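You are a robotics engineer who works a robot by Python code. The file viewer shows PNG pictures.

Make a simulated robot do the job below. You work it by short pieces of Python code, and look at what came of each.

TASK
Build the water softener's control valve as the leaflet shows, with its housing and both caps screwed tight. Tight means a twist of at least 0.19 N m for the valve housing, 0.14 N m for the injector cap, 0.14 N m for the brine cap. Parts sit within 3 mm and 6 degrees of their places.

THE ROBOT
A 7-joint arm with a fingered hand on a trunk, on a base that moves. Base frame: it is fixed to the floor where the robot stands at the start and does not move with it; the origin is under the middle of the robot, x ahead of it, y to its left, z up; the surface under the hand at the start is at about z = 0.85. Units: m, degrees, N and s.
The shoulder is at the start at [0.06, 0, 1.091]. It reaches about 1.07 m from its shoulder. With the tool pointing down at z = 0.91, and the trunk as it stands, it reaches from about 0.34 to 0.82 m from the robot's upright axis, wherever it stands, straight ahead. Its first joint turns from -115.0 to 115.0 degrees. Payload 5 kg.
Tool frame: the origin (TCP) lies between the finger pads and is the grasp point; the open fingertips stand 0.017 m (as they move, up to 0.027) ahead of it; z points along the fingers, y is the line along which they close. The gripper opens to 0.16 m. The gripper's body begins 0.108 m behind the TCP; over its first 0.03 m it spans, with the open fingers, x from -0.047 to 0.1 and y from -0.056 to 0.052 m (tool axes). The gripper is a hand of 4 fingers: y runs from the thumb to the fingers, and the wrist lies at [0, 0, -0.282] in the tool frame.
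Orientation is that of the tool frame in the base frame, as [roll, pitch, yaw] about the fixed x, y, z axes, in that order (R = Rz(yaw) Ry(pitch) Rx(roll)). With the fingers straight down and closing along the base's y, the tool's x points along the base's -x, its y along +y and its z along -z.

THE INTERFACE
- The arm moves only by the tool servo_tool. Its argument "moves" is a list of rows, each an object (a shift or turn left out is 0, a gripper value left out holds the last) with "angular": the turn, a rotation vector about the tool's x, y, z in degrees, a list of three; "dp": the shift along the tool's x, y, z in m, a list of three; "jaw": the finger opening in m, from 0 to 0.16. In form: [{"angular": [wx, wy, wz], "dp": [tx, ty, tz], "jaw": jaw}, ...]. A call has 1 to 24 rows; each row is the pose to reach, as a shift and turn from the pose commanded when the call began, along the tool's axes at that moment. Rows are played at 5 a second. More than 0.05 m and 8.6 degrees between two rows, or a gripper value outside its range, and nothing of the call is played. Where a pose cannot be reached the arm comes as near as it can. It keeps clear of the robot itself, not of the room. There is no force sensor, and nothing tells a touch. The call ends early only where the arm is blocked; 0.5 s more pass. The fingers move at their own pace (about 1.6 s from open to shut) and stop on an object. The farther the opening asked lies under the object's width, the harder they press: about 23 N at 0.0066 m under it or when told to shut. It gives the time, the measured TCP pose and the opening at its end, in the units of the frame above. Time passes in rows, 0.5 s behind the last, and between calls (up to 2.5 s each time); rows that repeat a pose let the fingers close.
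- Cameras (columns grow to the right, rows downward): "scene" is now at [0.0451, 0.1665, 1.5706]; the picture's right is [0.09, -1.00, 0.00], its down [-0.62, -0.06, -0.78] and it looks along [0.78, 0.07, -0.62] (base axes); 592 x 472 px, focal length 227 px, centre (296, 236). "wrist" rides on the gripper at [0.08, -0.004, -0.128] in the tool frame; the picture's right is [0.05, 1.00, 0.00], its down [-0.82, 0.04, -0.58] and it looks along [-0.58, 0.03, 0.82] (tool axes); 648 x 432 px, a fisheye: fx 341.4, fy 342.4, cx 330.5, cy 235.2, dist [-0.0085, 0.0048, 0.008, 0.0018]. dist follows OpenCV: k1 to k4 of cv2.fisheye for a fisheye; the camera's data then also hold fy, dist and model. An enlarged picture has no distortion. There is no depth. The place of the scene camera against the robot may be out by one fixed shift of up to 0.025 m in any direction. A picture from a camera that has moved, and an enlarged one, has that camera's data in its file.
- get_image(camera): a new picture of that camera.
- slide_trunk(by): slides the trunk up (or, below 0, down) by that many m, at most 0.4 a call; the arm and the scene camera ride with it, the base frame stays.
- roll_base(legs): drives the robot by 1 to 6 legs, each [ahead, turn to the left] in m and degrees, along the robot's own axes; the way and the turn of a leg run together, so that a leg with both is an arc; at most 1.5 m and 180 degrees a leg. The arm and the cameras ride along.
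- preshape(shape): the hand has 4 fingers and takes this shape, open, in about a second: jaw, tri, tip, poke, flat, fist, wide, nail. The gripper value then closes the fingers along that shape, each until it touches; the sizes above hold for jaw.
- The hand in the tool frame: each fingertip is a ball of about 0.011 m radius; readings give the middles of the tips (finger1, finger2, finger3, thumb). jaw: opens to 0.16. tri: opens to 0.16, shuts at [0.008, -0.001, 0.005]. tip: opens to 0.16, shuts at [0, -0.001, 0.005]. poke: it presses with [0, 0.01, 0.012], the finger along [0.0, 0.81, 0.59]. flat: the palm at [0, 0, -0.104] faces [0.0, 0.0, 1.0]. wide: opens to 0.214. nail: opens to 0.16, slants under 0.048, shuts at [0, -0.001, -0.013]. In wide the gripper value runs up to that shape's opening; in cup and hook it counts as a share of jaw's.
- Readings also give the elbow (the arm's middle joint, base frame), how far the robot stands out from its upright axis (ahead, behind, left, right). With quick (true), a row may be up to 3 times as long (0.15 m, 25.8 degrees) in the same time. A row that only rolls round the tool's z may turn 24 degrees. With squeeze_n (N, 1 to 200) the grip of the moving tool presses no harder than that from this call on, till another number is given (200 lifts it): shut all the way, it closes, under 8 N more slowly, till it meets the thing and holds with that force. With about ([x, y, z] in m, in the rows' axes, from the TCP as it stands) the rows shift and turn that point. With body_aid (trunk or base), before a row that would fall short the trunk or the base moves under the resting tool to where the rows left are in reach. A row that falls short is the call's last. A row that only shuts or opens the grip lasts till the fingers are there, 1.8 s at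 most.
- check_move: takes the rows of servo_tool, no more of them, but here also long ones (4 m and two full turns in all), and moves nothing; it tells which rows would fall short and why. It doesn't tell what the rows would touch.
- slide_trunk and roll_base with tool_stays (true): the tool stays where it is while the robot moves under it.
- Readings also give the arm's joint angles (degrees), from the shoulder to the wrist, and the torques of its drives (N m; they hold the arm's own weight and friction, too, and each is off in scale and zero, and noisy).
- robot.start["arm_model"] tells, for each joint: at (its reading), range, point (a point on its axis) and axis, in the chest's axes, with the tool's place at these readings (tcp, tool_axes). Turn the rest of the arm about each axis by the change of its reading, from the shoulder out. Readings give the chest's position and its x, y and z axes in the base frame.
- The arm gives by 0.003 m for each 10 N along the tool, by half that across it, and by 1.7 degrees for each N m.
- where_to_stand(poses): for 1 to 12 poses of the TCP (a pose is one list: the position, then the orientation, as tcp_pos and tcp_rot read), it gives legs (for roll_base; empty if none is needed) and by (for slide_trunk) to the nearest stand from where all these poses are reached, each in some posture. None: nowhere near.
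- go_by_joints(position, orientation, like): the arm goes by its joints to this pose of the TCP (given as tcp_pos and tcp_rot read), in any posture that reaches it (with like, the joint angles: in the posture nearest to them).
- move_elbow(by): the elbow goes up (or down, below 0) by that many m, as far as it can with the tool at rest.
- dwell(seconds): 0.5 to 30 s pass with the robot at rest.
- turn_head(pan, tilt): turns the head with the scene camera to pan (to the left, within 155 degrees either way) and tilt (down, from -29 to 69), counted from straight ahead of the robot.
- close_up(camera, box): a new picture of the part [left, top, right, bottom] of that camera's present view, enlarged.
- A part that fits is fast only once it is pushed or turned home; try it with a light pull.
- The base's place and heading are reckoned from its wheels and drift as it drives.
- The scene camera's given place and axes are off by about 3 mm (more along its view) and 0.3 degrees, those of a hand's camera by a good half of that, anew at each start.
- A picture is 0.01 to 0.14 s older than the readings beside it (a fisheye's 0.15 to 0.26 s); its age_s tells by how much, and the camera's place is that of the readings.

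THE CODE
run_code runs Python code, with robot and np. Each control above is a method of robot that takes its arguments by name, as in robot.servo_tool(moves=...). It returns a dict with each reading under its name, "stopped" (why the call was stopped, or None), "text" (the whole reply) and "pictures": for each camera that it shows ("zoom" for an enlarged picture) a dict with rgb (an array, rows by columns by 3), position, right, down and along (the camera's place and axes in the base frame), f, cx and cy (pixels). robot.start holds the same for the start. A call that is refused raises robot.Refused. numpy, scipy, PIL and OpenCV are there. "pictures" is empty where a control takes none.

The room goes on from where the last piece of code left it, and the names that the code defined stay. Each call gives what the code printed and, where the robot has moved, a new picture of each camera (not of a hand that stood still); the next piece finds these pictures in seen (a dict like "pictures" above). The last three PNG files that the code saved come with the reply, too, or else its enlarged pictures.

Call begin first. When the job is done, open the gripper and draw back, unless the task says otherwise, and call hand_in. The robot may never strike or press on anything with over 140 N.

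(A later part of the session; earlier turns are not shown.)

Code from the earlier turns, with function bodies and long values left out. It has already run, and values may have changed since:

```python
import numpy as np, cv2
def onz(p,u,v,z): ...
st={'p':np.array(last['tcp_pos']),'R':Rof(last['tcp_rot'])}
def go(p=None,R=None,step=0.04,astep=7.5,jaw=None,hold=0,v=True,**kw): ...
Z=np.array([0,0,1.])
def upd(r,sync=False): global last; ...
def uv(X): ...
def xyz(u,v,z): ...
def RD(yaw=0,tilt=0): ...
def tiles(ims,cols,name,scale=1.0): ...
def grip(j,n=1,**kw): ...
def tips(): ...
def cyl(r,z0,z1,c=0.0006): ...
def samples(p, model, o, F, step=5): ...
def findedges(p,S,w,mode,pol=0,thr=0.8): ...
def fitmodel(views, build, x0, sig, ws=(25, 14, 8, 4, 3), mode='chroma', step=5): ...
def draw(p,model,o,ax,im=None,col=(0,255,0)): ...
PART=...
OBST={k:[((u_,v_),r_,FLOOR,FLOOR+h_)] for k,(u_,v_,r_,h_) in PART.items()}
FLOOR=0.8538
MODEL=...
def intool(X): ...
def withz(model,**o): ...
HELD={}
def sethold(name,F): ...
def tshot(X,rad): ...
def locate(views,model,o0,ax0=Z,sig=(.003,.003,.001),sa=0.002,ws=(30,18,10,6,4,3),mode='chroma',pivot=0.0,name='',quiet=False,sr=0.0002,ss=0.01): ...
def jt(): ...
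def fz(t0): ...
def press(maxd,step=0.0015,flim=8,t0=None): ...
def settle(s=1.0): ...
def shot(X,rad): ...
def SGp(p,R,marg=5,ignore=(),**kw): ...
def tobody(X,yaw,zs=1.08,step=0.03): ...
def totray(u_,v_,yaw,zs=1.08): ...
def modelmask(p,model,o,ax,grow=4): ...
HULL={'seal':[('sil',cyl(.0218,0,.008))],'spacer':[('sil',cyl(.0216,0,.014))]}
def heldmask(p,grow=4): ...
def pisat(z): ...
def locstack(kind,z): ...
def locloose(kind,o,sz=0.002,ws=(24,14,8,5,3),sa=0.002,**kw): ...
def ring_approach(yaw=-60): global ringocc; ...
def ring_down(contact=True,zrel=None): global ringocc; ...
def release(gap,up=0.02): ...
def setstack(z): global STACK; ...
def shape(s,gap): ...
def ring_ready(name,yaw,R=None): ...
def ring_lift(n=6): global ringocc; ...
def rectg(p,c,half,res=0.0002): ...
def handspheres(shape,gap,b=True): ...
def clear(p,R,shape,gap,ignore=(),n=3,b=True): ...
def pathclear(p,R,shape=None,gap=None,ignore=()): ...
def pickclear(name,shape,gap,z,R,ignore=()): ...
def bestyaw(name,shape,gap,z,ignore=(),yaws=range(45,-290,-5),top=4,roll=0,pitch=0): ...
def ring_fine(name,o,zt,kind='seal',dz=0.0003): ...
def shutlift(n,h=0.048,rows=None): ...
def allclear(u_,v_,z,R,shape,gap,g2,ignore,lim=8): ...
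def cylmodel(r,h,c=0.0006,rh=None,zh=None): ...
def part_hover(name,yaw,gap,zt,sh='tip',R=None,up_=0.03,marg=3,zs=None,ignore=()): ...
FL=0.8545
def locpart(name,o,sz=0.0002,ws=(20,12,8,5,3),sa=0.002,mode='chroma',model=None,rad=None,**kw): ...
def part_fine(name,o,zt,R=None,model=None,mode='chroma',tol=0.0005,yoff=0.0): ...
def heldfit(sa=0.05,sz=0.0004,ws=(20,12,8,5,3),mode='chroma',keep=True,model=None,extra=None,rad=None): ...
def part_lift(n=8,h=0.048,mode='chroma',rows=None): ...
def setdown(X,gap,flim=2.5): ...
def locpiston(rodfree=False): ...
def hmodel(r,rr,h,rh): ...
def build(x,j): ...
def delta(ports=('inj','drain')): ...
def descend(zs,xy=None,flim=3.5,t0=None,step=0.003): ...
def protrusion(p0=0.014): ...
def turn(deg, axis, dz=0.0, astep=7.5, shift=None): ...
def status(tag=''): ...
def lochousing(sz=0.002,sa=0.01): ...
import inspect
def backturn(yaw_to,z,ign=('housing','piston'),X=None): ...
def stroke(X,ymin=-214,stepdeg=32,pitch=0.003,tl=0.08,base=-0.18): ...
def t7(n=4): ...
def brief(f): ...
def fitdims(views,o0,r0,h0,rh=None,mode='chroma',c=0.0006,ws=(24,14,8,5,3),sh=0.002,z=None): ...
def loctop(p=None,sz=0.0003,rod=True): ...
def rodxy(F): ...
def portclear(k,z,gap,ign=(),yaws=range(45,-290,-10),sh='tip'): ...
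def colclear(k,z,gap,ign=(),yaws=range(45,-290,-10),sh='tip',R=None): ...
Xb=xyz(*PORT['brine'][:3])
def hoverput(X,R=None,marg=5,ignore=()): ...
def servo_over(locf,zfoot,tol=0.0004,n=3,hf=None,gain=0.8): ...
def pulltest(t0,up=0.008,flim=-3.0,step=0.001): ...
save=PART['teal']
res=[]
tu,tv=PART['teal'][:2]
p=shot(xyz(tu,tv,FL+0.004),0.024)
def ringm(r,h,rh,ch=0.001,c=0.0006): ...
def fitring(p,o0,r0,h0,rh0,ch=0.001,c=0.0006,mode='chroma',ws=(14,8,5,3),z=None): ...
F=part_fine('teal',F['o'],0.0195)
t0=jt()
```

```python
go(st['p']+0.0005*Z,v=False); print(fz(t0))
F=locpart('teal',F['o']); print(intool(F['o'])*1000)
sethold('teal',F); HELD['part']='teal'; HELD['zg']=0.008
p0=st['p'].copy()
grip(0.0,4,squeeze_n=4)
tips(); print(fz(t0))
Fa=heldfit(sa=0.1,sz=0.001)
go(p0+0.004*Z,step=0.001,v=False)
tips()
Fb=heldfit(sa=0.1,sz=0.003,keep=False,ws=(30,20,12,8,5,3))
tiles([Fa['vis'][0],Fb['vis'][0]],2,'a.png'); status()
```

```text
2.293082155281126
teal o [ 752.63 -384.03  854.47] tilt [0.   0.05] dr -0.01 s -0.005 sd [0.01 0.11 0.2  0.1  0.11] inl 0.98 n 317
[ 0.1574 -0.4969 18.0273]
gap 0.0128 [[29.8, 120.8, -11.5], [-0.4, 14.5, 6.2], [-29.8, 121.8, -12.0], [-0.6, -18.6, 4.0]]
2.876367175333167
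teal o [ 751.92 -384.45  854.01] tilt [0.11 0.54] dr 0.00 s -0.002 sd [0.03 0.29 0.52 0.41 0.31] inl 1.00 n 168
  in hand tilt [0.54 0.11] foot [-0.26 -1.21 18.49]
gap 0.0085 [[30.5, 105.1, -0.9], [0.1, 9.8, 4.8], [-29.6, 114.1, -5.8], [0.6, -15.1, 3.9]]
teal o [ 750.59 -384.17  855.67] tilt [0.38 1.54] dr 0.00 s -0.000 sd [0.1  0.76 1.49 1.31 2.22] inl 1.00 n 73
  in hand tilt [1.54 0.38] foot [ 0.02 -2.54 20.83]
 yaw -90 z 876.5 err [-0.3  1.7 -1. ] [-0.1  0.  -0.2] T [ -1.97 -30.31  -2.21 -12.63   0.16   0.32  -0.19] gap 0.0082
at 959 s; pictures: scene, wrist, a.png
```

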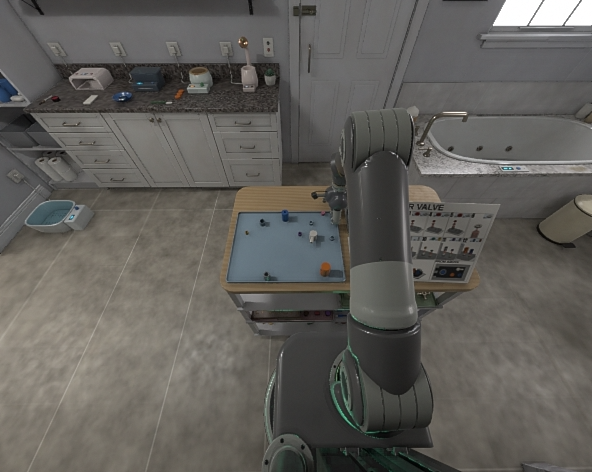

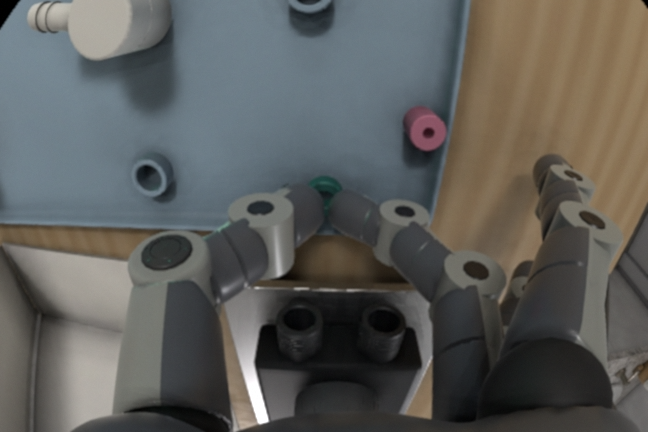

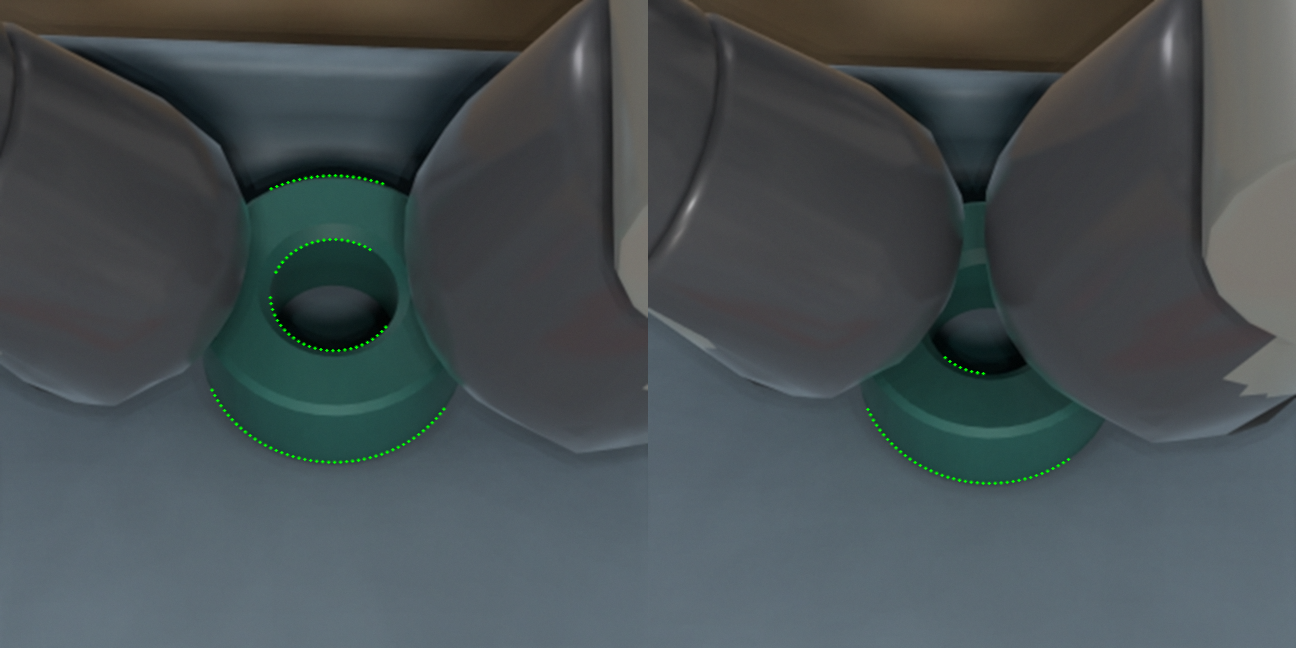

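```python
HELD.clear()
grip(0.024,2)
go(st['p']+0.008*Z,v=False)
tips()
F=locpart('teal',F['o']); To=F['o']
save=PART['teal']
res=[]
import time; t_=time.time()
for u_ in np.arange(0.700,0.7451,0.005):
    for v_ in np.arange(-0.370,-0.3149,0.005):
        PART['teal']=(u_,v_,save[2],save[3])
        b=bestyaw('teal','nail',0.029,FLOOR-0.0015,top=2,yaws=list(range(45,-50,-10))+list(range(-80,-131,-5))+list(range(-240,-290,-10)))
        res.append((b[0][0],round(u_,3),round(v_,3),b))
    if time.time()-t_>60: print('cut',u_); break
PART['teal']=save
for r_ in sorted(res,reverse=True)[:14]: print(r_)
```

```text
gap 0.0243 [[29.8, 125.3, -15.4], [0.3, 21.8, 6.1], [-30.0, 118.3, -9.9], [0.2, -24.6, 4.1]]
teal o [ 750.01 -385.    854.48] tilt [0.01 0.04] dr -0.00 s -0.001 sd [0.01 0.1  0.2  0.1  0.11] inl 0.98 n 294
cut 0.735
(9.4, np.float64(0.72), np.float64(-0.32), [(9.4, 25, 'purple', 'f1b'), (-2.7, -250, 'cups', 'f1b')])
(8.9, np.float64(0.71), np.float64(-0.33), [(8.9, -260, 'rimR', 'f1'), (6.1, 15, 'elbow', 'f2')])
(8.9, np.float64(0.705), np.float64(-0.33), [(8.9, -260, 'rimR', 'f1'), (1.3, 15, 'elbow', 'f2')])
(8.9, np.float64(0.7), np.float64(-0.33), [(8.9, -260, 'rimR', 'f1'), (-0.4, 5, 'purple', 'f1b')])
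(8.6, np.float64(0.72), np.float64(-0.325), [(8.6, 25, 'elbow', 'f2'), (2.0, -260, 'barb', 'f3b')])
(8.4, np.float64(0.7), np.float64(-0.34), [(8.4, -270, 'cups', 'f2'), (-1.6, 5, 'rimR', 'th')])
(8.3, np.float64(0.715), np.float64(-0.315), [(8.3, 25, 'elbow', 'f2'), (-4.3, -15, 'cups', 'f2')])
(8.3, np.float64(0.715), np.float64(-0.33), [(8.3, -260, 'barb', 'f3b'), (2.0, 25, 'elbow', 'f2')])
(8.1, np.float64(0.72), np.float64(-0.315), [(8.1, 25, 'purple', 'f1b'), (-5.4, -250, 'cups', 'th')])
(7.2, np.float64(0.725), np.float64(-0.325), [(7.2, 25, 'purple', 'f1b'), (0.1, -260, 'cups', 'f1b')])
(7.1, np.float64(0.735), np.float64(-0.36), [(7.1, -115, 'body', 'f3'), (-3.1, -280, 'elbow', 'f3b')])
(6.5, np.float64(0.72), np.float64(-0.33), [(6.5, 25, 'elbow', 'f1b'), (5.0, -260, 'cups', 'f1b')])
(6.4, np.float64(0.735), np.float64(-0.365), [(6.4, -110, 'rimR', 'f2'), (1.2, -280, 'cups', 'f1b')])
(6.4, np.float64(0.73), np.float64(-0.365), [(6.4, -110, 'rimR', 'f2'), (0.4, -280, 'cups', 'f2')])
at 962 s; pictures: scene, wrist, 1454_zoom.png
```

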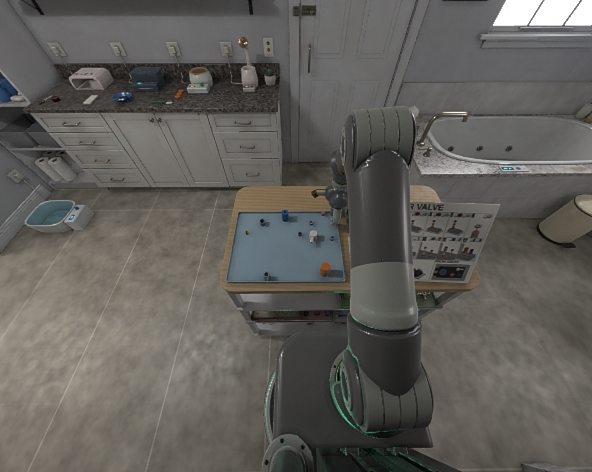

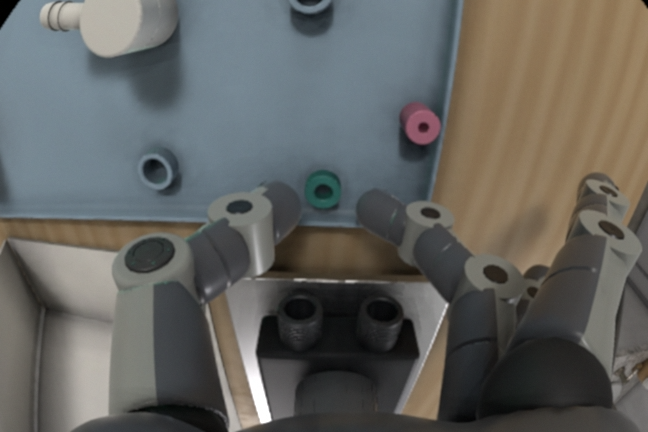

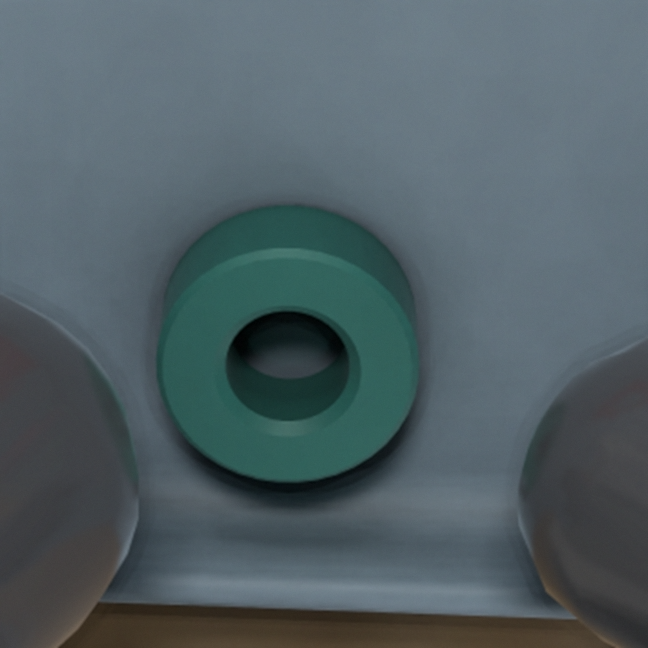

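```python
Tt=xyz(0.733,-0.361,FL)
for s_ in (0,0.5,1):
    X=To+(Tt-To)*s_
    print(clear(X+0.022*Z,RD(-102-10*s_),'tip',0.012,ignore=('teal',),n=3,b=False))
go(st['p']+0.006*Z,v=False)
grip(0.012,2); tips()
R=RD(-102)
go(To+0.029*Z,R,v=False)
F=locpart('teal',To); To=F['o']; print(intool(To)*1000)
go(np.array([To[0],To[1],FL+0.027]),v=False)
settle(); t0=jt()
d=press(0.007,step=0.001,flim=2.2,t0=t0)
tips(); status()
F=locpart('teal',To); print(intool(F['o'])*1000); tiles(F['vis'],1,'a.png')
```

```text
[(4.2, 'rimR', 'f2'), (16.3, 'rimF', 'f2'), (22.4, 'body', 'f3')]
[(12.8, 'rimR', 'f2'), (16.2, 'body', 'f3'), (23.2, 'rimF', 'f2')]
[(11.6, 'body', 'f3'), (21.5, 'rimR', 'f2'), (22.7, 'pink', 'f2')]
gap 0.0115 [[30.2, 124.7, -14.5], [-0.2, 15.5, 6.6], [-30.3, 123.6, -14.4], [-0.4, -17.9, 4.0]]
teal o [ 749.68 -385.25  854.47] tilt [0.01 0.03] dr -0.01 s 0.004 sd [0.02 0.1  0.2  0.11 0.11] inl 1.00 n 216
[-0.3186 -0.2692 29.0095]
down 1.0  zerr -1.4  F -0.3 gap 0.0116
down 2.0  zerr -0.9  F 0.6 gap 0.0116
down 3.0  zerr -0.6  F -0.6 gap 0.0116
down 4.0  zerr -0.4  F -1.0 gap 0.0116
down 5.0  zerr 0.7  F -0.5 gap 0.0116
down 6.0  zerr -0.2  F -0.1 gap 0.0116
down 7.0  zerr -0.4  F 0.6 gap 0.0117
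gap 0.0117 [[30.3, 125.3, -14.7], [-0.2, 15.5, 6.6], [-29.8, 124.1, -15.5], [-0.4, -17.9, 4.0]]
 yaw -102 z 874.5 err [-0.2  1.7 -0.4] [-0.   0.  -0.1] T [ -1.99 -30.27  -2.64 -13.     0.14   0.28  -0.21] gap 0.0117
teal o [ 749.27 -384.67  854.44] tilt [-0.    0.06] dr -0.01 s 0.002 sd [0.02 0.11 0.2  0.11 0.11] inl 0.99 n 198
[ 0.4876 -0.5178 20.0555]
at 972 s; pictures: scene, wrist, a.png
```

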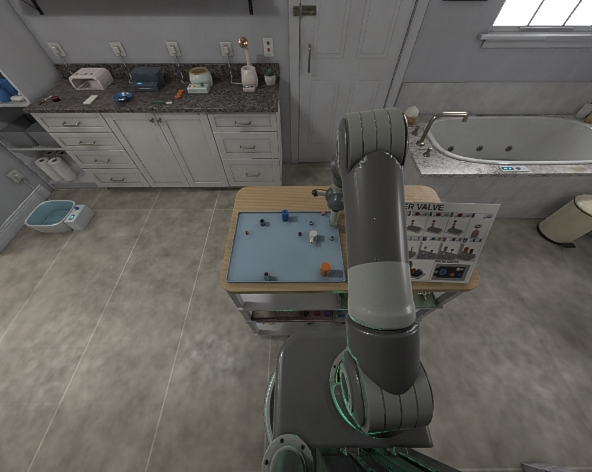

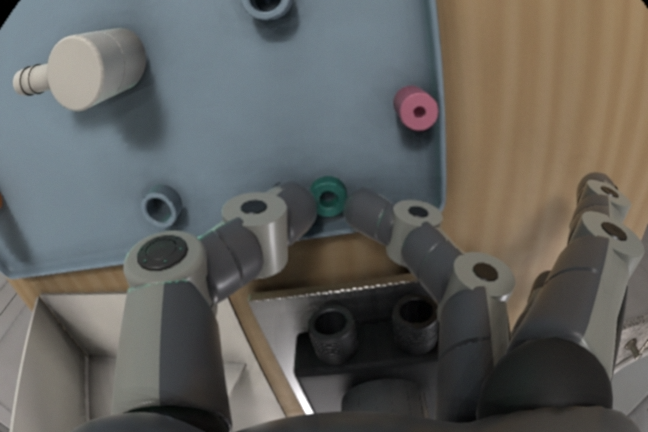

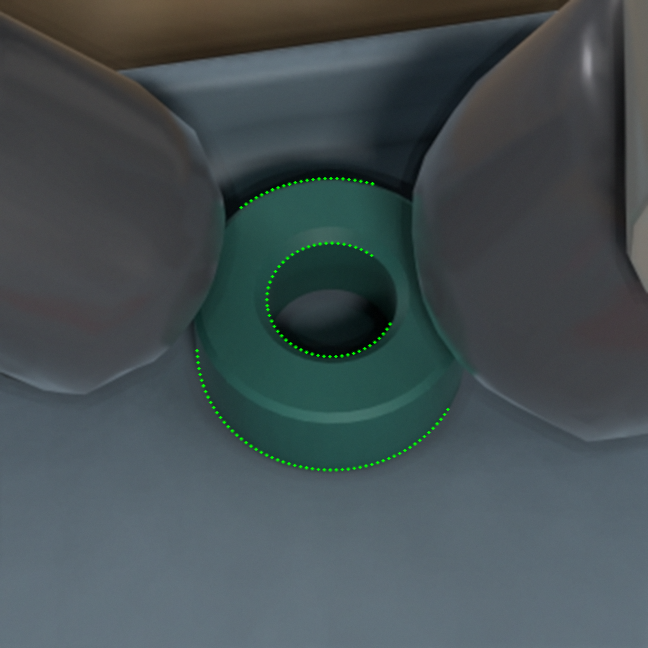

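```python
To=F['o']
go(np.array([To[0],To[1],FL+0.027]),v=False)
grip(0.008,2); tips()
go(np.array([To[0],To[1],FL+0.025]),v=False)
settle(); t0=jt()
d=press(0.005,step=0.001,flim=2.0,t0=t0)
tips(); status()
dirv=(Tt-To); dirv[2]=0
if fz(t0)>1.2:
    go(st['p']+dirv*0.33,RD(-105),step=0.0025,v=False)
    F=locpart('teal',np.array([st['p'][0],st['p'][1],FL]),ws=(30,20,12,8,5,3)); print(intool(F['o'])*1000, fz(t0)); tiles(F['vis'],1,'a.png'); tips()
```

```text
gap 0.0072 [[29.3, 124.0, -14.9], [-0.2, 14.4, 6.0], [-29.8, 124.1, -15.5], [0.0, -16.0, 3.8]]
down 1.0  zerr -1.0  F -0.5 gap 0.0073
down 2.0  zerr -0.9  F -0.7 gap 0.0073
down 3.0  zerr -0.4  F 0.6 gap 0.0073
down 4.0  zerr -0.1  F 1.2 gap 0.0072
down 5.0  zerr -1.1  F 3.5 gap 0.0064
gap 0.0064 [[29.3, 124.0, -14.9], [-0.1, 14.7, 6.9], [-29.8, 124.1, -15.5], [0.0, -16.0, 3.8]]
 yaw -102 z 874.5 err [ 1.3  2.3 -1.1] [-0.   0.  -0.1] T [ -1.86 -28.63  -2.39 -11.73   0.13   0.29  -0.2 ] gap 0.0064
teal o [ 743.06 -377.04  854.49] tilt [0.01 0.02] dr -0.03 s -0.001 sd [0.04 0.11 0.2  0.11 0.11] inl 1.00 n 107
[-0.3927 -0.7678 20.0123] 4.147426913838398
gap 0.0109 [[30.6, 105.1, -1.1], [0.1, 12.7, 4.9], [-29.6, 104.9, -1.0], [0.0, -15.8, 2.4]]
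at 980 s; pictures: scene, wrist, a.png
```

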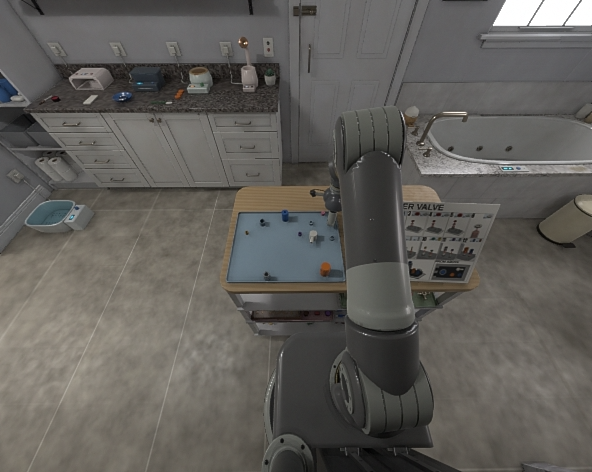

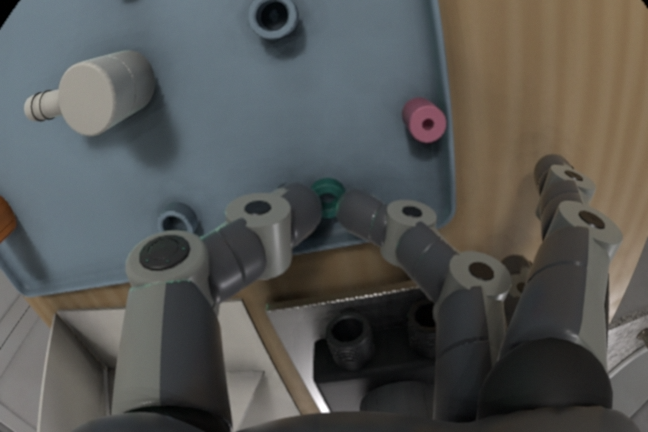

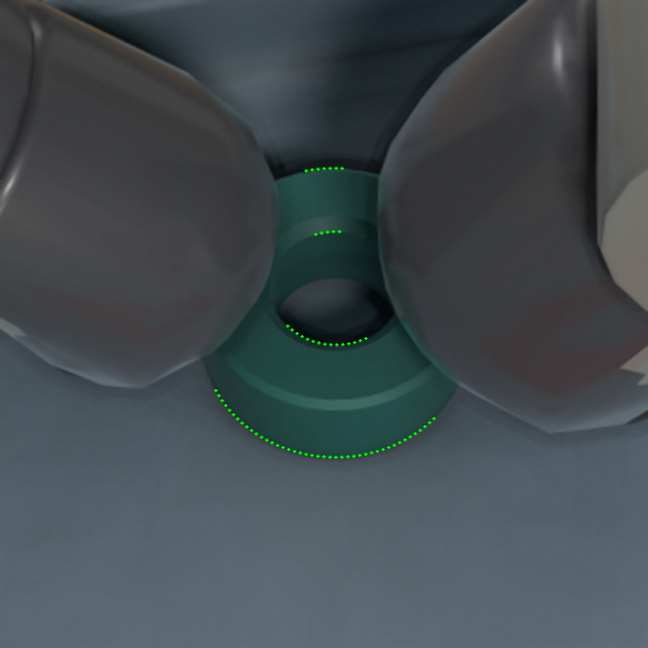

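```python
off=st['p']-F['o']
pe=Tt+off; pe[2]=st['p'][2]
print(clear(pe,RD(-108),'tip',0.008,ignore=('teal',),n=3,b=True))
go(pe,RD(-108),step=0.0025,v=False)
print(fz(t0)); tips()
grip(0.02,1)
go(st['p']+0.02*Z,step=0.007,v=False)
F=locpart('teal',Tt,ws=(30,20,12,8,5,3)); tiles(F['vis'],1,'a.png'); tips()
To=F['o']; a,b,_=uv(To); PART['teal']=(a,b,0.0094,0.0084); OBST['teal']=[((a,b),0.0094,FLOOR,FLOOR+0.0084)]
print(bestyaw('teal','nail',0.029,FLOOR-0.0015,top=3,yaws=range(-90,-131,-1)))
```

```text
[(5.0, 'rimF', 'f3b'), (5.0, 'rimR', 'f3b'), (19.2, 'pink', 'f2')]
5.216015362649986
gap 0.0105 [[30.6, 105.1, -1.1], [0.1, 12.3, 5.5], [-29.6, 104.9, -1.0], [0.2, -14.7, 3.2]]
teal o [ 732.79 -362.26  854.49] tilt [ 0.01 -0.02] dr -0.01 s 0.002 sd [0.03 0.1  0.2  0.11 0.11] inl 0.99 n 295
gap 0.0202 [[30.6, 119.0, -10.1], [0.2, 21.0, 6.9], [-30.1, 119.6, -9.7], [0.1, -23.1, 4.3]]
[(7.9, -111, 'rimF', 'f3b'), (-1.6, -90, 'cups', 'th')]
at 985 s; pictures: scene, wrist, a.png
```

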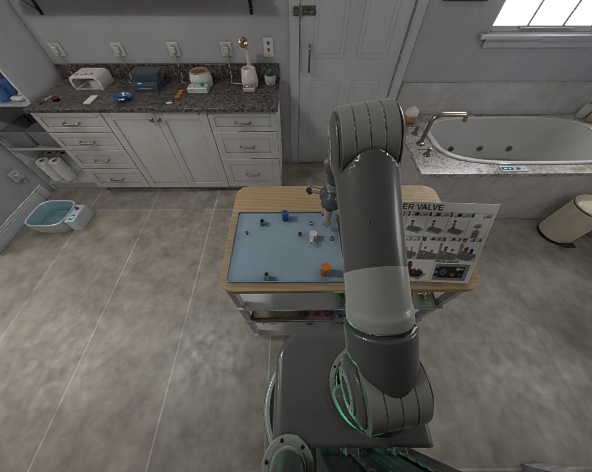

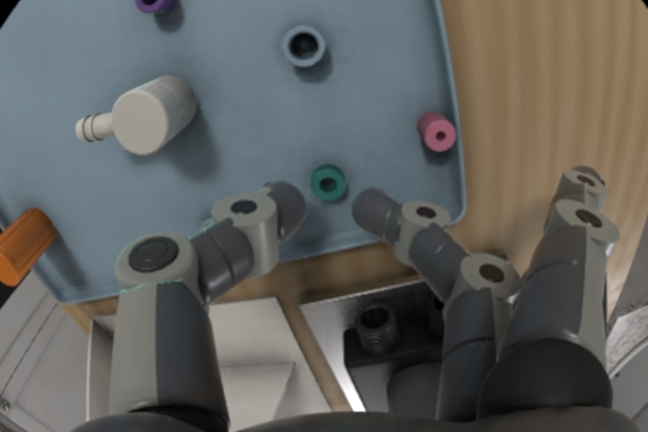

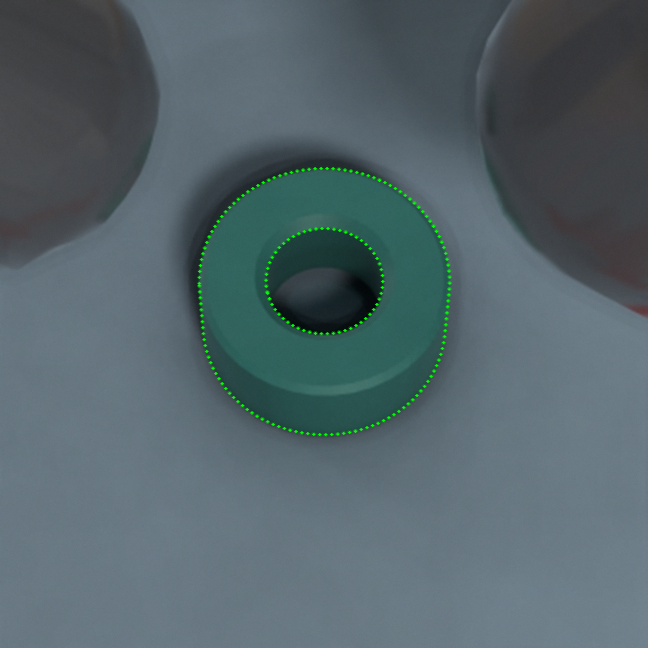

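```python
go(np.array([To[0],To[1],0.96]),RD(-111),step=0.025,v=False)
print(clear(st['p'],st['R'],'tip',0.16,ignore=(),n=3,b=False))
shape('nail',0.029); tips()
SGp(np.array([To[0],To[1],FL+0.016]),RD(-111),marg=3,ignore=('teal',),step=0.02,v=False)
F=locpart('teal',To,ws=(30,20,12,8,5,3)); tiles(F['vis'],1,'a.png'); To=F['o']; print(intool(To)*1000); tips(); status()
print(clear(np.array([To[0],To[1],FLOOR-0.002]),RD(-111),'nail',0.029,ignore=('teal',),n=5,b=False))
```

```text
[(58.1, 'elbow', 'th'), (61.2, 'housing', 'f3'), (63.7, 'barb', 'th')]
gap 0.0304 [[30.0, 123.9, -15.0], [-0.8, 25.0, -12.6], [-29.4, 124.2, -15.4], [0.1, -27.8, -12.5]]
teal o [ 732.2  -362.55  854.46] tilt [-0.03 -0.04] dr -0.01 s -0.001 sd [0.04 0.11 0.2  0.1  0.11] inl 0.99 n 320
[-0.4804 -0.4444 16.042 ]
gap 0.0299 [[30.0, 123.9, -15.0], [-0.3, 25.9, -10.7], [-29.4, 124.2, -15.4], [0.1, -27.8, -12.5]]
 yaw -111 z 870.5 err [ 0.3  1.5 -0.7] [-0.1 -0.  -0.2] T [ -2.06 -29.78  -3.35 -12.46   0.09   0.34  -0.18] gap 0.0299
[(7.8, 'rimR', 'f2'), (10.3, 'rimF', 'f2'), (11.5, 'cups', 'th'), (11.8, 'body', 'f3'), (15.1, 'elbow', 'th')]
at 992 s; pictures: scene, wrist, a.png
```

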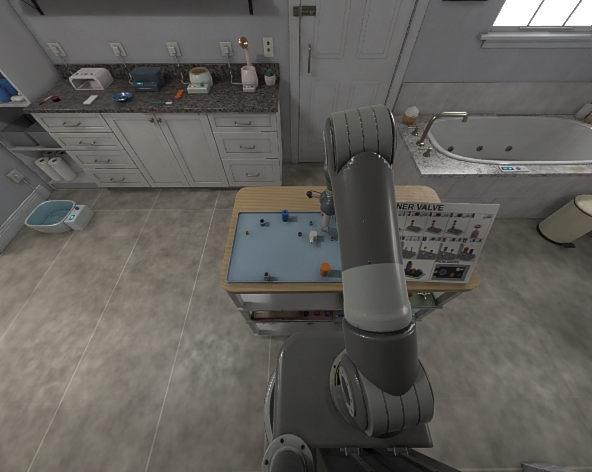

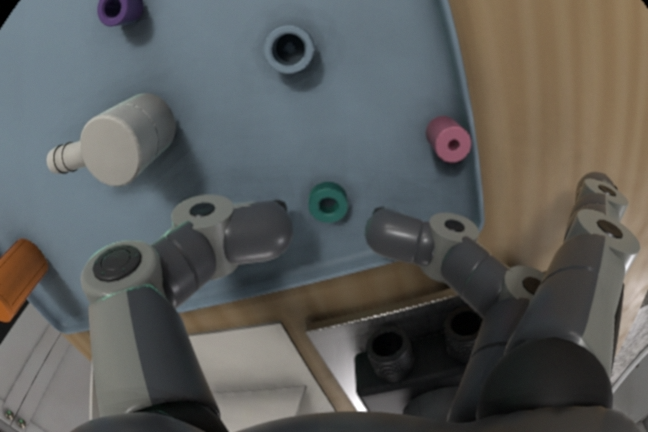

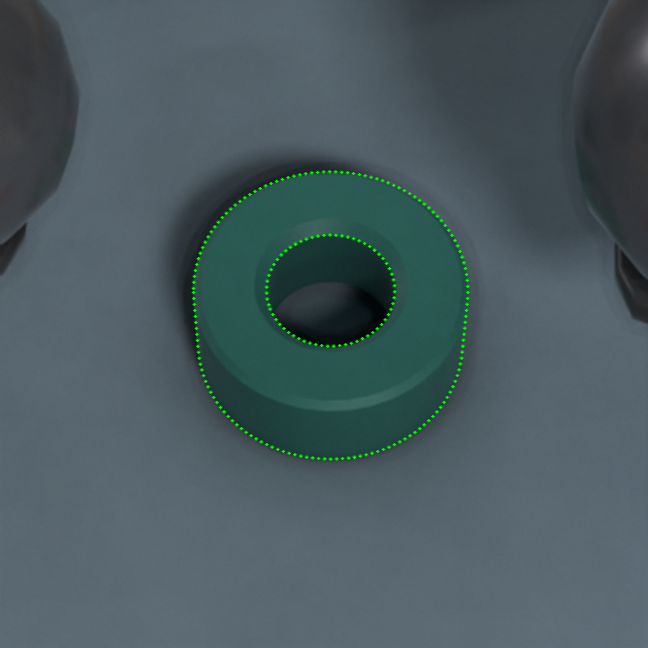

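```python
go(np.array([To[0],To[1],FL+0.001]),step=0.006,v=False)
for it in range(3):
    F=locpart('teal',To); To=F['o']; e=intool(To); print(e*1000)
    if abs(e[0])<0.0005 and abs(e[1])<0.0009: break
    go(st['p']+0.8*np.array([To[0]-st['p'][0],To[1]-st['p'][1],0]),v=False)
settle(); t0=jt()
d=press(0.004,step=0.001,flim=1.3,t0=t0)
F=locpart('teal',To); To=F['o']; print(intool(To)*1000); tiles(F['vis'],1,'a.png'); tips(); status()
```

```text
teal o [ 732.49 -362.58  854.46] tilt [-0.05 -0.06] dr -0.02 s 0.003 sd [0.04 0.12 0.19 0.1  0.11] inl 0.98 n 321
[0.0767 0.2858 1.0444]
down 1.0  zerr -1.5  F -0.5 gap 0.0299
down 2.0  zerr -0.6  F 0.7 gap 0.0301
down 3.0  zerr 0.2  F 3.5 gap 0.0301
teal o [ 732.7  -361.6   854.39] tilt [-0.05 -0.05] dr -0.02 s -0.005 sd [0.04 0.12 0.19 0.1  0.11] inl 0.98 n 318
[ 1.0722  0.1214 -1.8918]
gap 0.0298 [[30.0, 123.9, -15.0], [0.0, 25.7, -12.1], [-29.4, 124.2, -15.4], [0.0, -27.2, -14.2]]
 yaw -111 z 852.5 err [-0.4  0.6 -0.5] [-0.1 -0.  -0.2] T [ -2.06 -28.54  -3.18 -12.11   0.08   0.22  -0.2 ] gap 0.0298
at 997 s; pictures: scene, wrist, a.png
```

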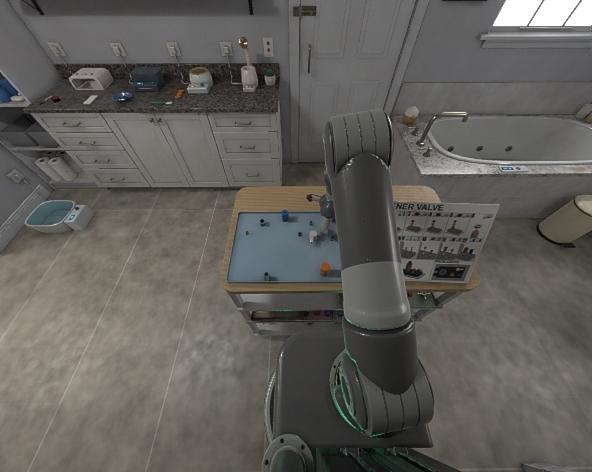

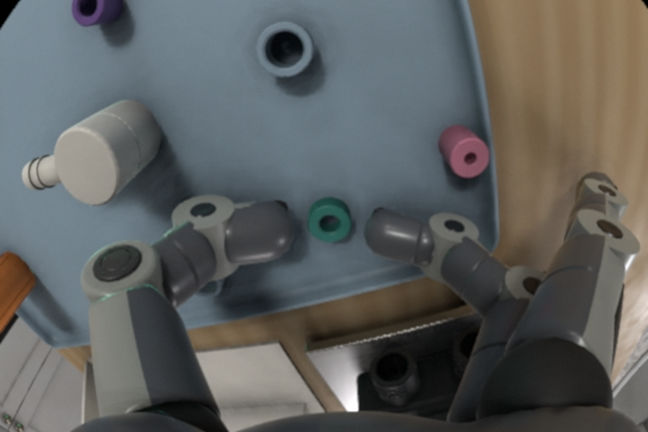

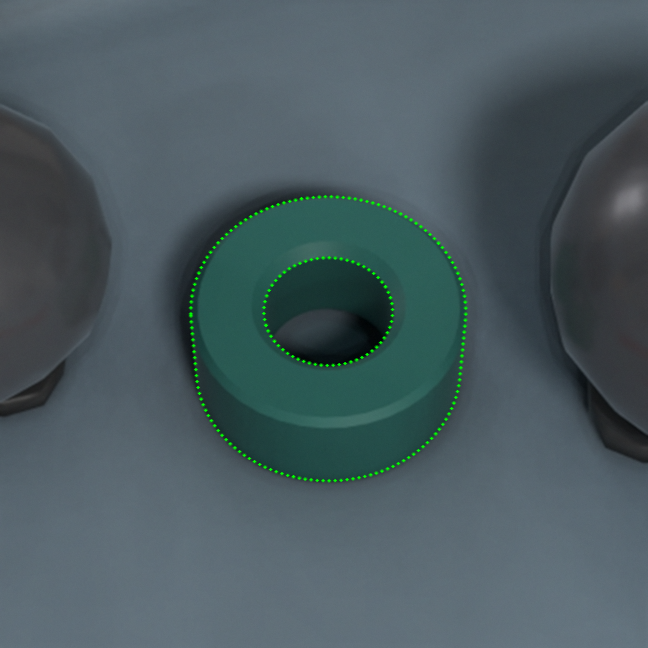

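```python
go(st['p']+st['R']@np.array([0.0008,0,0])+0.0012*Z,v=False)
go(st['p']-0.0007*Z,v=False)
F=locpart('teal',To); To=F['o']; e=intool(To); print(e*1000, fz(t0))
if abs(e[0])<0.0007:
    sethold('teal',F); HELD['part']='teal'; HELD['zg']=0.004
    OBST.pop('teal',None)
    shutlift(5,0.048); tips()
    Fh=heldfit(sa=0.1,sz=0.002,ws=(30,20,12,8,5,3)); tiles(Fh['vis'],1,'b.png'); status()
```

```text
teal o [ 733.01 -362.38  854.37] tilt [-0.04 -0.06] dr -0.02 s 0.000 sd [0.04 0.12 0.19 0.11 0.11] inl 0.98 n 317
[-0.3499  0.6945 -1.3697] 0.15251414245136624
gap 0.0106 [[29.9, 100.9, 2.3], [0.2, 14.2, -11.9], [-29.9, 100.2, 1.7], [0.2, -20.6, -14.4]]
teal o [ 731.51 -360.74  904.35] tilt [ 6.69 -6.41] dr -0.16 s 0.004 sd [0.13 0.39 0.6  1.15 0.65] inl 0.47 n 96
  in hand tilt [-3.54  8.44] foot [ 0.64 -1.3  -5.35]
 yaw -111 z 899.0 err [-0.3  1.5 -1.1] [-0.1 -0.  -0.2] T [ -1.99 -29.4   -3.48 -12.94   0.14   0.32  -0.24] gap 0.0106
at 1003 s; pictures: scene, wrist, b.png
```

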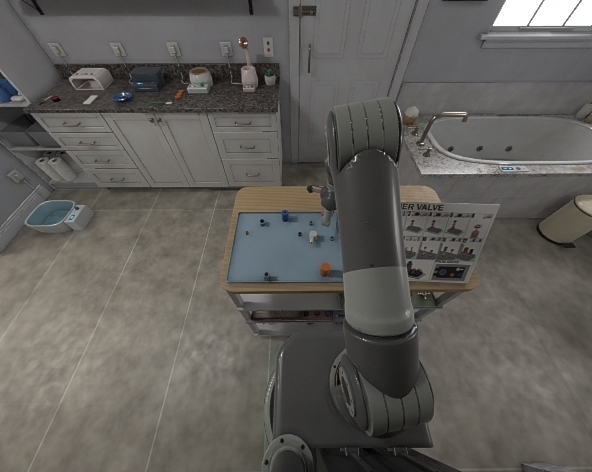

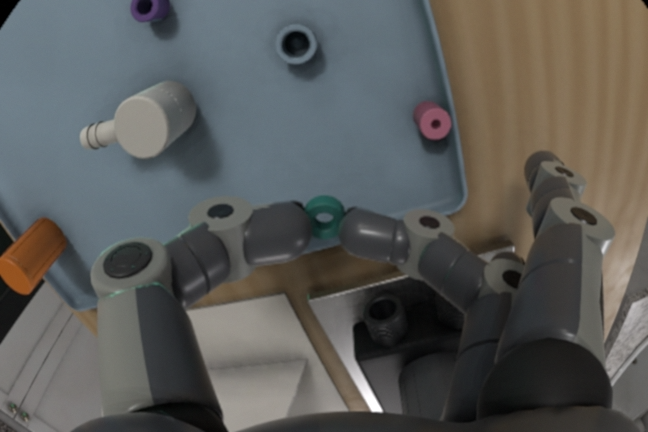

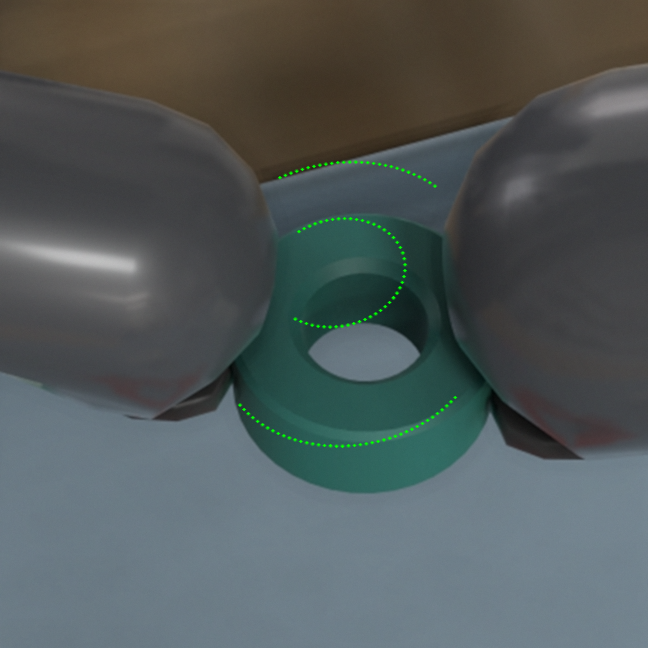

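```python
brief(findedges); brief(samples); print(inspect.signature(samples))
p=shot(st['p']+st['R']@np.array([0,-0.002,-0.003]),0.016)
cv2=__import__('cv2')
from PIL import Image
Image.fromarray(p['rgb']).save('a.png')
print(p.keys(), p['f'], p['rgb'].shape)
```

```text
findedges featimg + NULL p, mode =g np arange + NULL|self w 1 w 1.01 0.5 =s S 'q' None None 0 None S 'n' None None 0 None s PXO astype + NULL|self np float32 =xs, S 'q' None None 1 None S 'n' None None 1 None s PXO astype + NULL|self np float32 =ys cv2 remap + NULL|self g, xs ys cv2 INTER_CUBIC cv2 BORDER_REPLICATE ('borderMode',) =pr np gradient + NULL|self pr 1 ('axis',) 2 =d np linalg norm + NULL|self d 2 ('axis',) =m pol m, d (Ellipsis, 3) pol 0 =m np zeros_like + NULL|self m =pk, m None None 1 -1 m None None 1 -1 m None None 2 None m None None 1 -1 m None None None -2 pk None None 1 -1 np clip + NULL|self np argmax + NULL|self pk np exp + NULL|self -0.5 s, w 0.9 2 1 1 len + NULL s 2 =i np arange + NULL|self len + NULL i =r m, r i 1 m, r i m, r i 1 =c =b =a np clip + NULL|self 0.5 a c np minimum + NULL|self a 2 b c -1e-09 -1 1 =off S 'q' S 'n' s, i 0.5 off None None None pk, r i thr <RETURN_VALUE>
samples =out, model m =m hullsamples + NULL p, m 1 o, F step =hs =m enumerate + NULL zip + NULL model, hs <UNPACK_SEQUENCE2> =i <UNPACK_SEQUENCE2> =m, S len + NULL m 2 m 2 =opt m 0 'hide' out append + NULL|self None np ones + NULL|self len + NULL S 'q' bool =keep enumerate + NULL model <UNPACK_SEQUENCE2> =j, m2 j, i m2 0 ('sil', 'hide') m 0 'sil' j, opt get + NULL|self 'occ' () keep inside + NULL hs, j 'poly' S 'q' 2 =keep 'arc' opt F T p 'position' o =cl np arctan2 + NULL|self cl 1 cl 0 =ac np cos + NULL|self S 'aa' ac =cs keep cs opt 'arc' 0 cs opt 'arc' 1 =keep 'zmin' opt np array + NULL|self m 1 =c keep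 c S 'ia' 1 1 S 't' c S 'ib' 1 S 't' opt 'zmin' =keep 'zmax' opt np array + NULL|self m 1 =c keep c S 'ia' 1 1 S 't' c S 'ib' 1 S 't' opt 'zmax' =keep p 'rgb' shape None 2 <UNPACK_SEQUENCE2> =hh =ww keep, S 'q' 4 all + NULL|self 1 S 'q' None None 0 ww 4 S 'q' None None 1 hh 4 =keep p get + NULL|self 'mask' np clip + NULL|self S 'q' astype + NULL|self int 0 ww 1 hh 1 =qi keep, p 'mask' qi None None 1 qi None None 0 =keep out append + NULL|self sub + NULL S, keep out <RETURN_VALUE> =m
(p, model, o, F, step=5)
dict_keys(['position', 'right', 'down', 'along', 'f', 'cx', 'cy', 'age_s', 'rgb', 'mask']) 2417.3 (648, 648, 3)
at 1003 s; pictures: a.png
```

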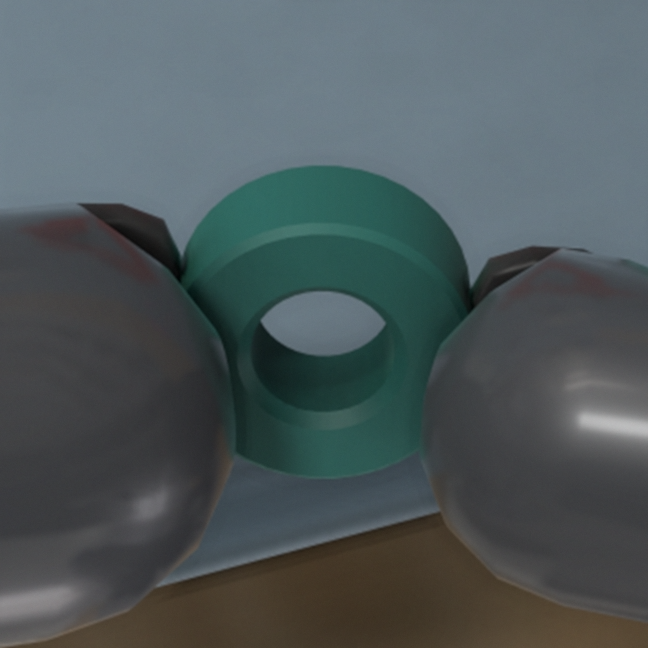

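```python
print(MODEL['teal'])
def ringfull(r,h,rh,ch=0.001,c=0.0006,cb=0.001):
    return [('sil',cyl(r,0,h,c)),('circ',[(rh,h-ch)],{'mode':'gray'}),('circ',[(rh,cb)],{'mode':'gray','arc':(-1,-0.62)})]
M=ringfull(0.00935,0.00845,0.00436)
best=None
for zf in (-0.001,0.001,0.003):
    for x0 in (0.0,0.0015):
        o0=st['p']+st['R']@np.array([x0,-0.002,zf])
        Fx=locate(p,M,o0,sig=(0.002,0.002,0.003),sa=0.1,pivot=0.004,ws=(24,16,10,6,4,3),name='t',sr=0.00003,ss=0.002,quiet=True)
        print(np.round(intool(Fx['o'])*1000,2),np.round(np.degrees((st['R'].T@Fx['ax'])[:2]),2),Fx['inl'],Fx['n'])
        if best is None or Fx['inl']*Fx['n']>best['inl']*best['n']: best=Fx
tiles(best['vis'],1,'a.png')
```

```text
[('sil', [(np.float64(0.008748210079315337), 0), (np.float64(0.009348210079315336), 0.0006), (np.float64(0.009348210079315336), np.float64(0.007878907213053081)), (np.float64(0.008748210079315337), np.float64(0.008478907213053081))]), ('circ', [(np.float64(0.004361504701388248), np.float64(0.007478907213053081))], {'mode': 'gray', 'pol': 1})]
[-0.38 -2.1   2.02] [0.42 0.26] 0.9411764705882353 255
[-0.37 -2.1   2.01] [0.39 0.26] 0.9372549019607843 255
[-0.4  -2.1   2.04] [0.41 0.29] 0.9450980392156862 255
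[-0.39 -2.1   2.03] [0.41 0.28] 0.9372549019607843 255
[-0.39 -2.1   2.04] [0.4  0.29] 0.9333333333333333 255
[-5.46 -2.79 13.49] [16.03  5.51] 0.4418604651162791 129
at 1003 s; pictures: a.png
```

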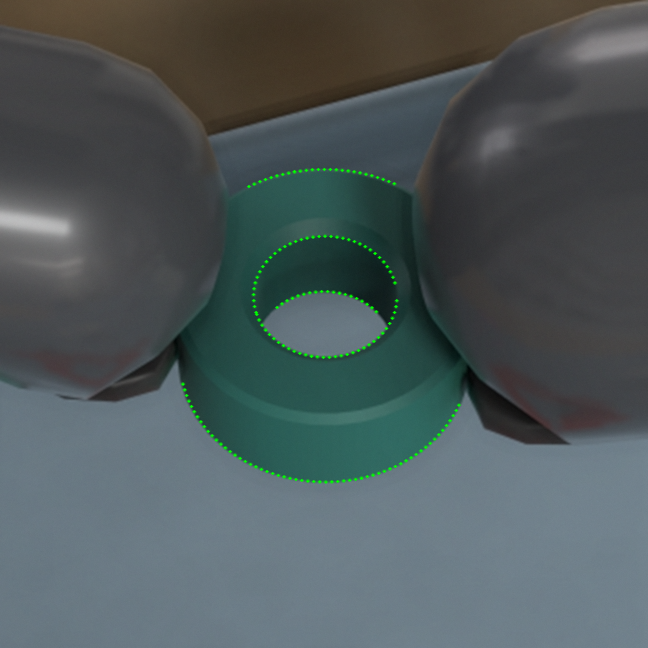

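```python
MODEL['teal']=M
sethold('teal',best); HELD['part']='teal'; HELD['zg']=0.004
go(st['p']-0.022*Z,step=0.008,v=False) if clear(st['p']-0.022*Z,st['R'],'nail',0.0106,n=1)[0][0]>4 else print('stay')
for i in range(2):
    upd(robot.dwell(seconds=3))
    Fh=heldfit(sa=0.05,sz=0.001,rad=0.016); tips()
```

```text
teal o [ 730.41 -361.37  875.03] tilt [0.16 0.09] dr -0.06 s 0.002 sd [0.1  0.26 0.44 0.24 0.21] inl 0.98 n 254
  in hand tilt [0.15 0.12] foot [-0.34 -2.09  1.97]
gap 0.0106 [[29.9, 100.9, 2.3], [0.2, 14.2, -11.9], [-29.9, 100.2, 1.7], [0.2, -20.6, -14.4]]
teal o [ 730.42 -361.37  875.03] tilt [0.12 0.07] dr -0.06 s 0.001 sd [0.1  0.26 0.44 0.24 0.21] inl 0.99 n 254
  in hand tilt [0.11 0.09] foot [-0.33 -2.09  1.97]
gap 0.0106 [[29.9, 100.9, 2.3], [0.2, 14.2, -11.9], [-29.9, 100.2, 1.7], [0.2, -20.6, -14.4]]
at 1012 s; pictures: scene, wrist, 1520_zoom.png, 1523_zoom.png
```

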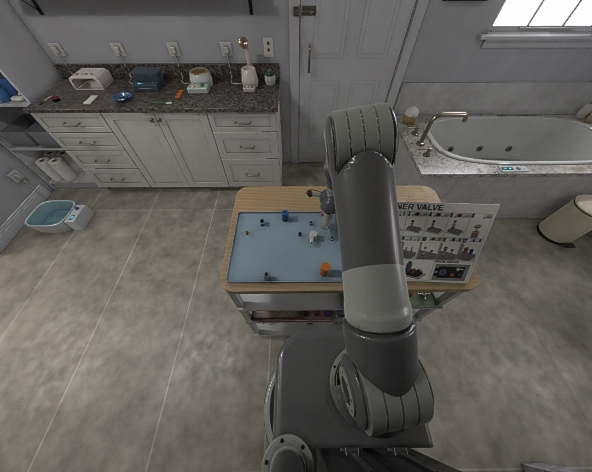

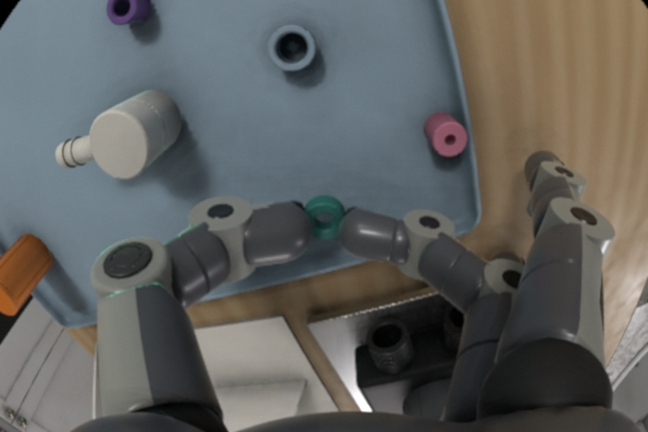

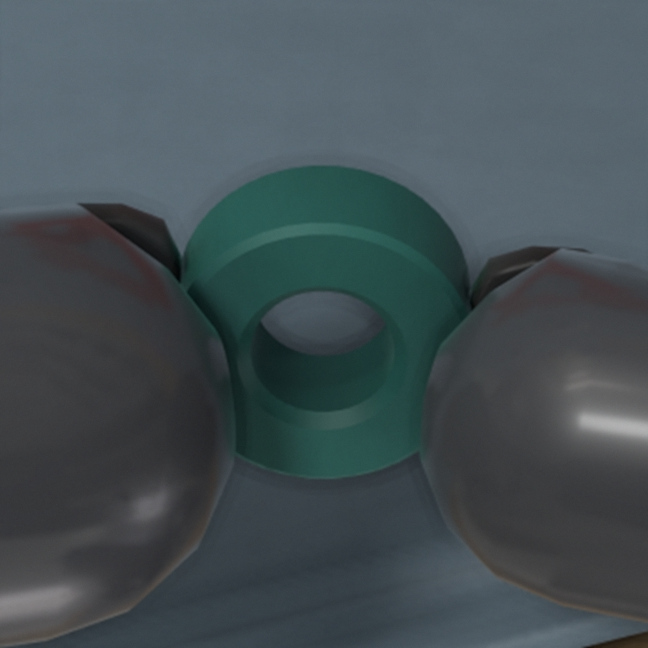

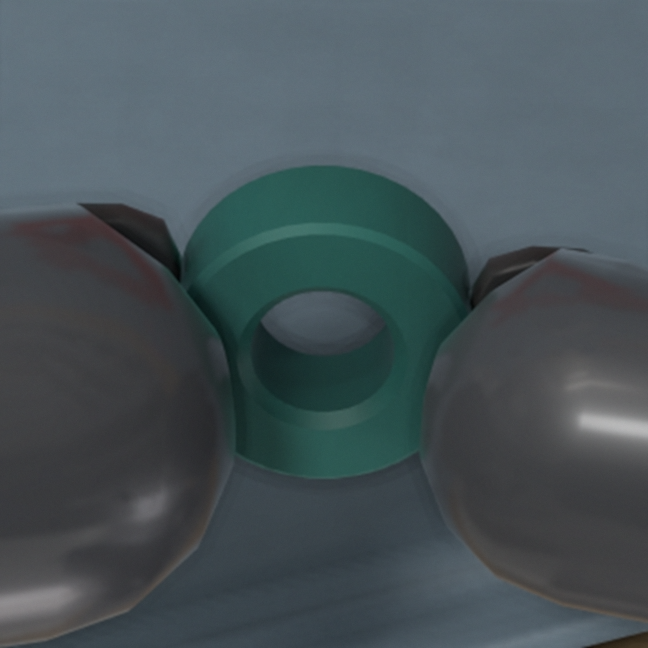

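```python
print(colclear('brine',0.920,0.0106,('stem','port_brine'),yaws=range(-90,-150,-10),sh='nail'))
STEM={'o':np.array([Xb[0],Xb[1],0.895]),'ax':Z.copy()}
def locstem(zmin=0.0145,zmax=None,sa=0.02,extra=None):
    p=tshot(STEM['o']+0.034*STEM['ax'],0.036)
    if extra is not None: p['mask']=p['mask']|modelmask(p,*extra)
    m=withz(MODEL['stem'],zmin=zmin)
    F=locate(p,m,STEM['o'],STEM['ax'],sig=(0.002,0.002,0.0002),sa=sa,pivot=0.03,name='stem',ws=(24,14,8,5,3))
    STEM.update(o=F['o'],ax=F['ax'])
    return F
def stemat(z): return STEM['o']+STEM['ax']*(z-STEM['o'][2])/STEM['ax'][2]
tobody(Xb,-111,zs=1.09)
hoverput(np.array([Xb[0],Xb[1],0.98]))
Fh=heldfit(rad=0.016)
Fs=locstem()
tiles([Fs['vis'][0],Fh['vis'][0]],2,'a.png'); status(); print(uv(stemat(0.9525))*1000)
```

```text
{-90: (13.8, 'body', 'f1b'), -100: (16.4, 'body', 'f1b'), -110: (17.0, 'body', 'f1b'), -120: (15.5, 'body', 'f1b'), -130: (14.2, 'body', 'f1b'), -140: (18.3, 'throat', 'th')}
teal o [ 743.28 -652.87  979.61] tilt [ 2.71 -1.03] dr -0.09 s -0.003 sd [0.07 0.19 0.31 0.27 0.25] inl 0.94 n 237
  in hand tilt [0.12 2.98] foot [-0.15 -1.77  2.36]
stem o [ 744.92 -653.11  895.01] tilt [-0.11  0.05] dr 0.08 s 0.006 sd [0.05 0.13 0.2  0.12 0.24] inl 0.98 n 106
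 yaw -111 z 982.0 err [-1.6  0.9  0.2] [-0.2  0.  -0.2] T [ -1.95 -32.    -3.84 -15.46   0.13   0.34  -0.24] gap 0.009
[ 744.8085 -653.0594  952.5   ]
at 1020 s; pictures: scene, wrist, a.png
```

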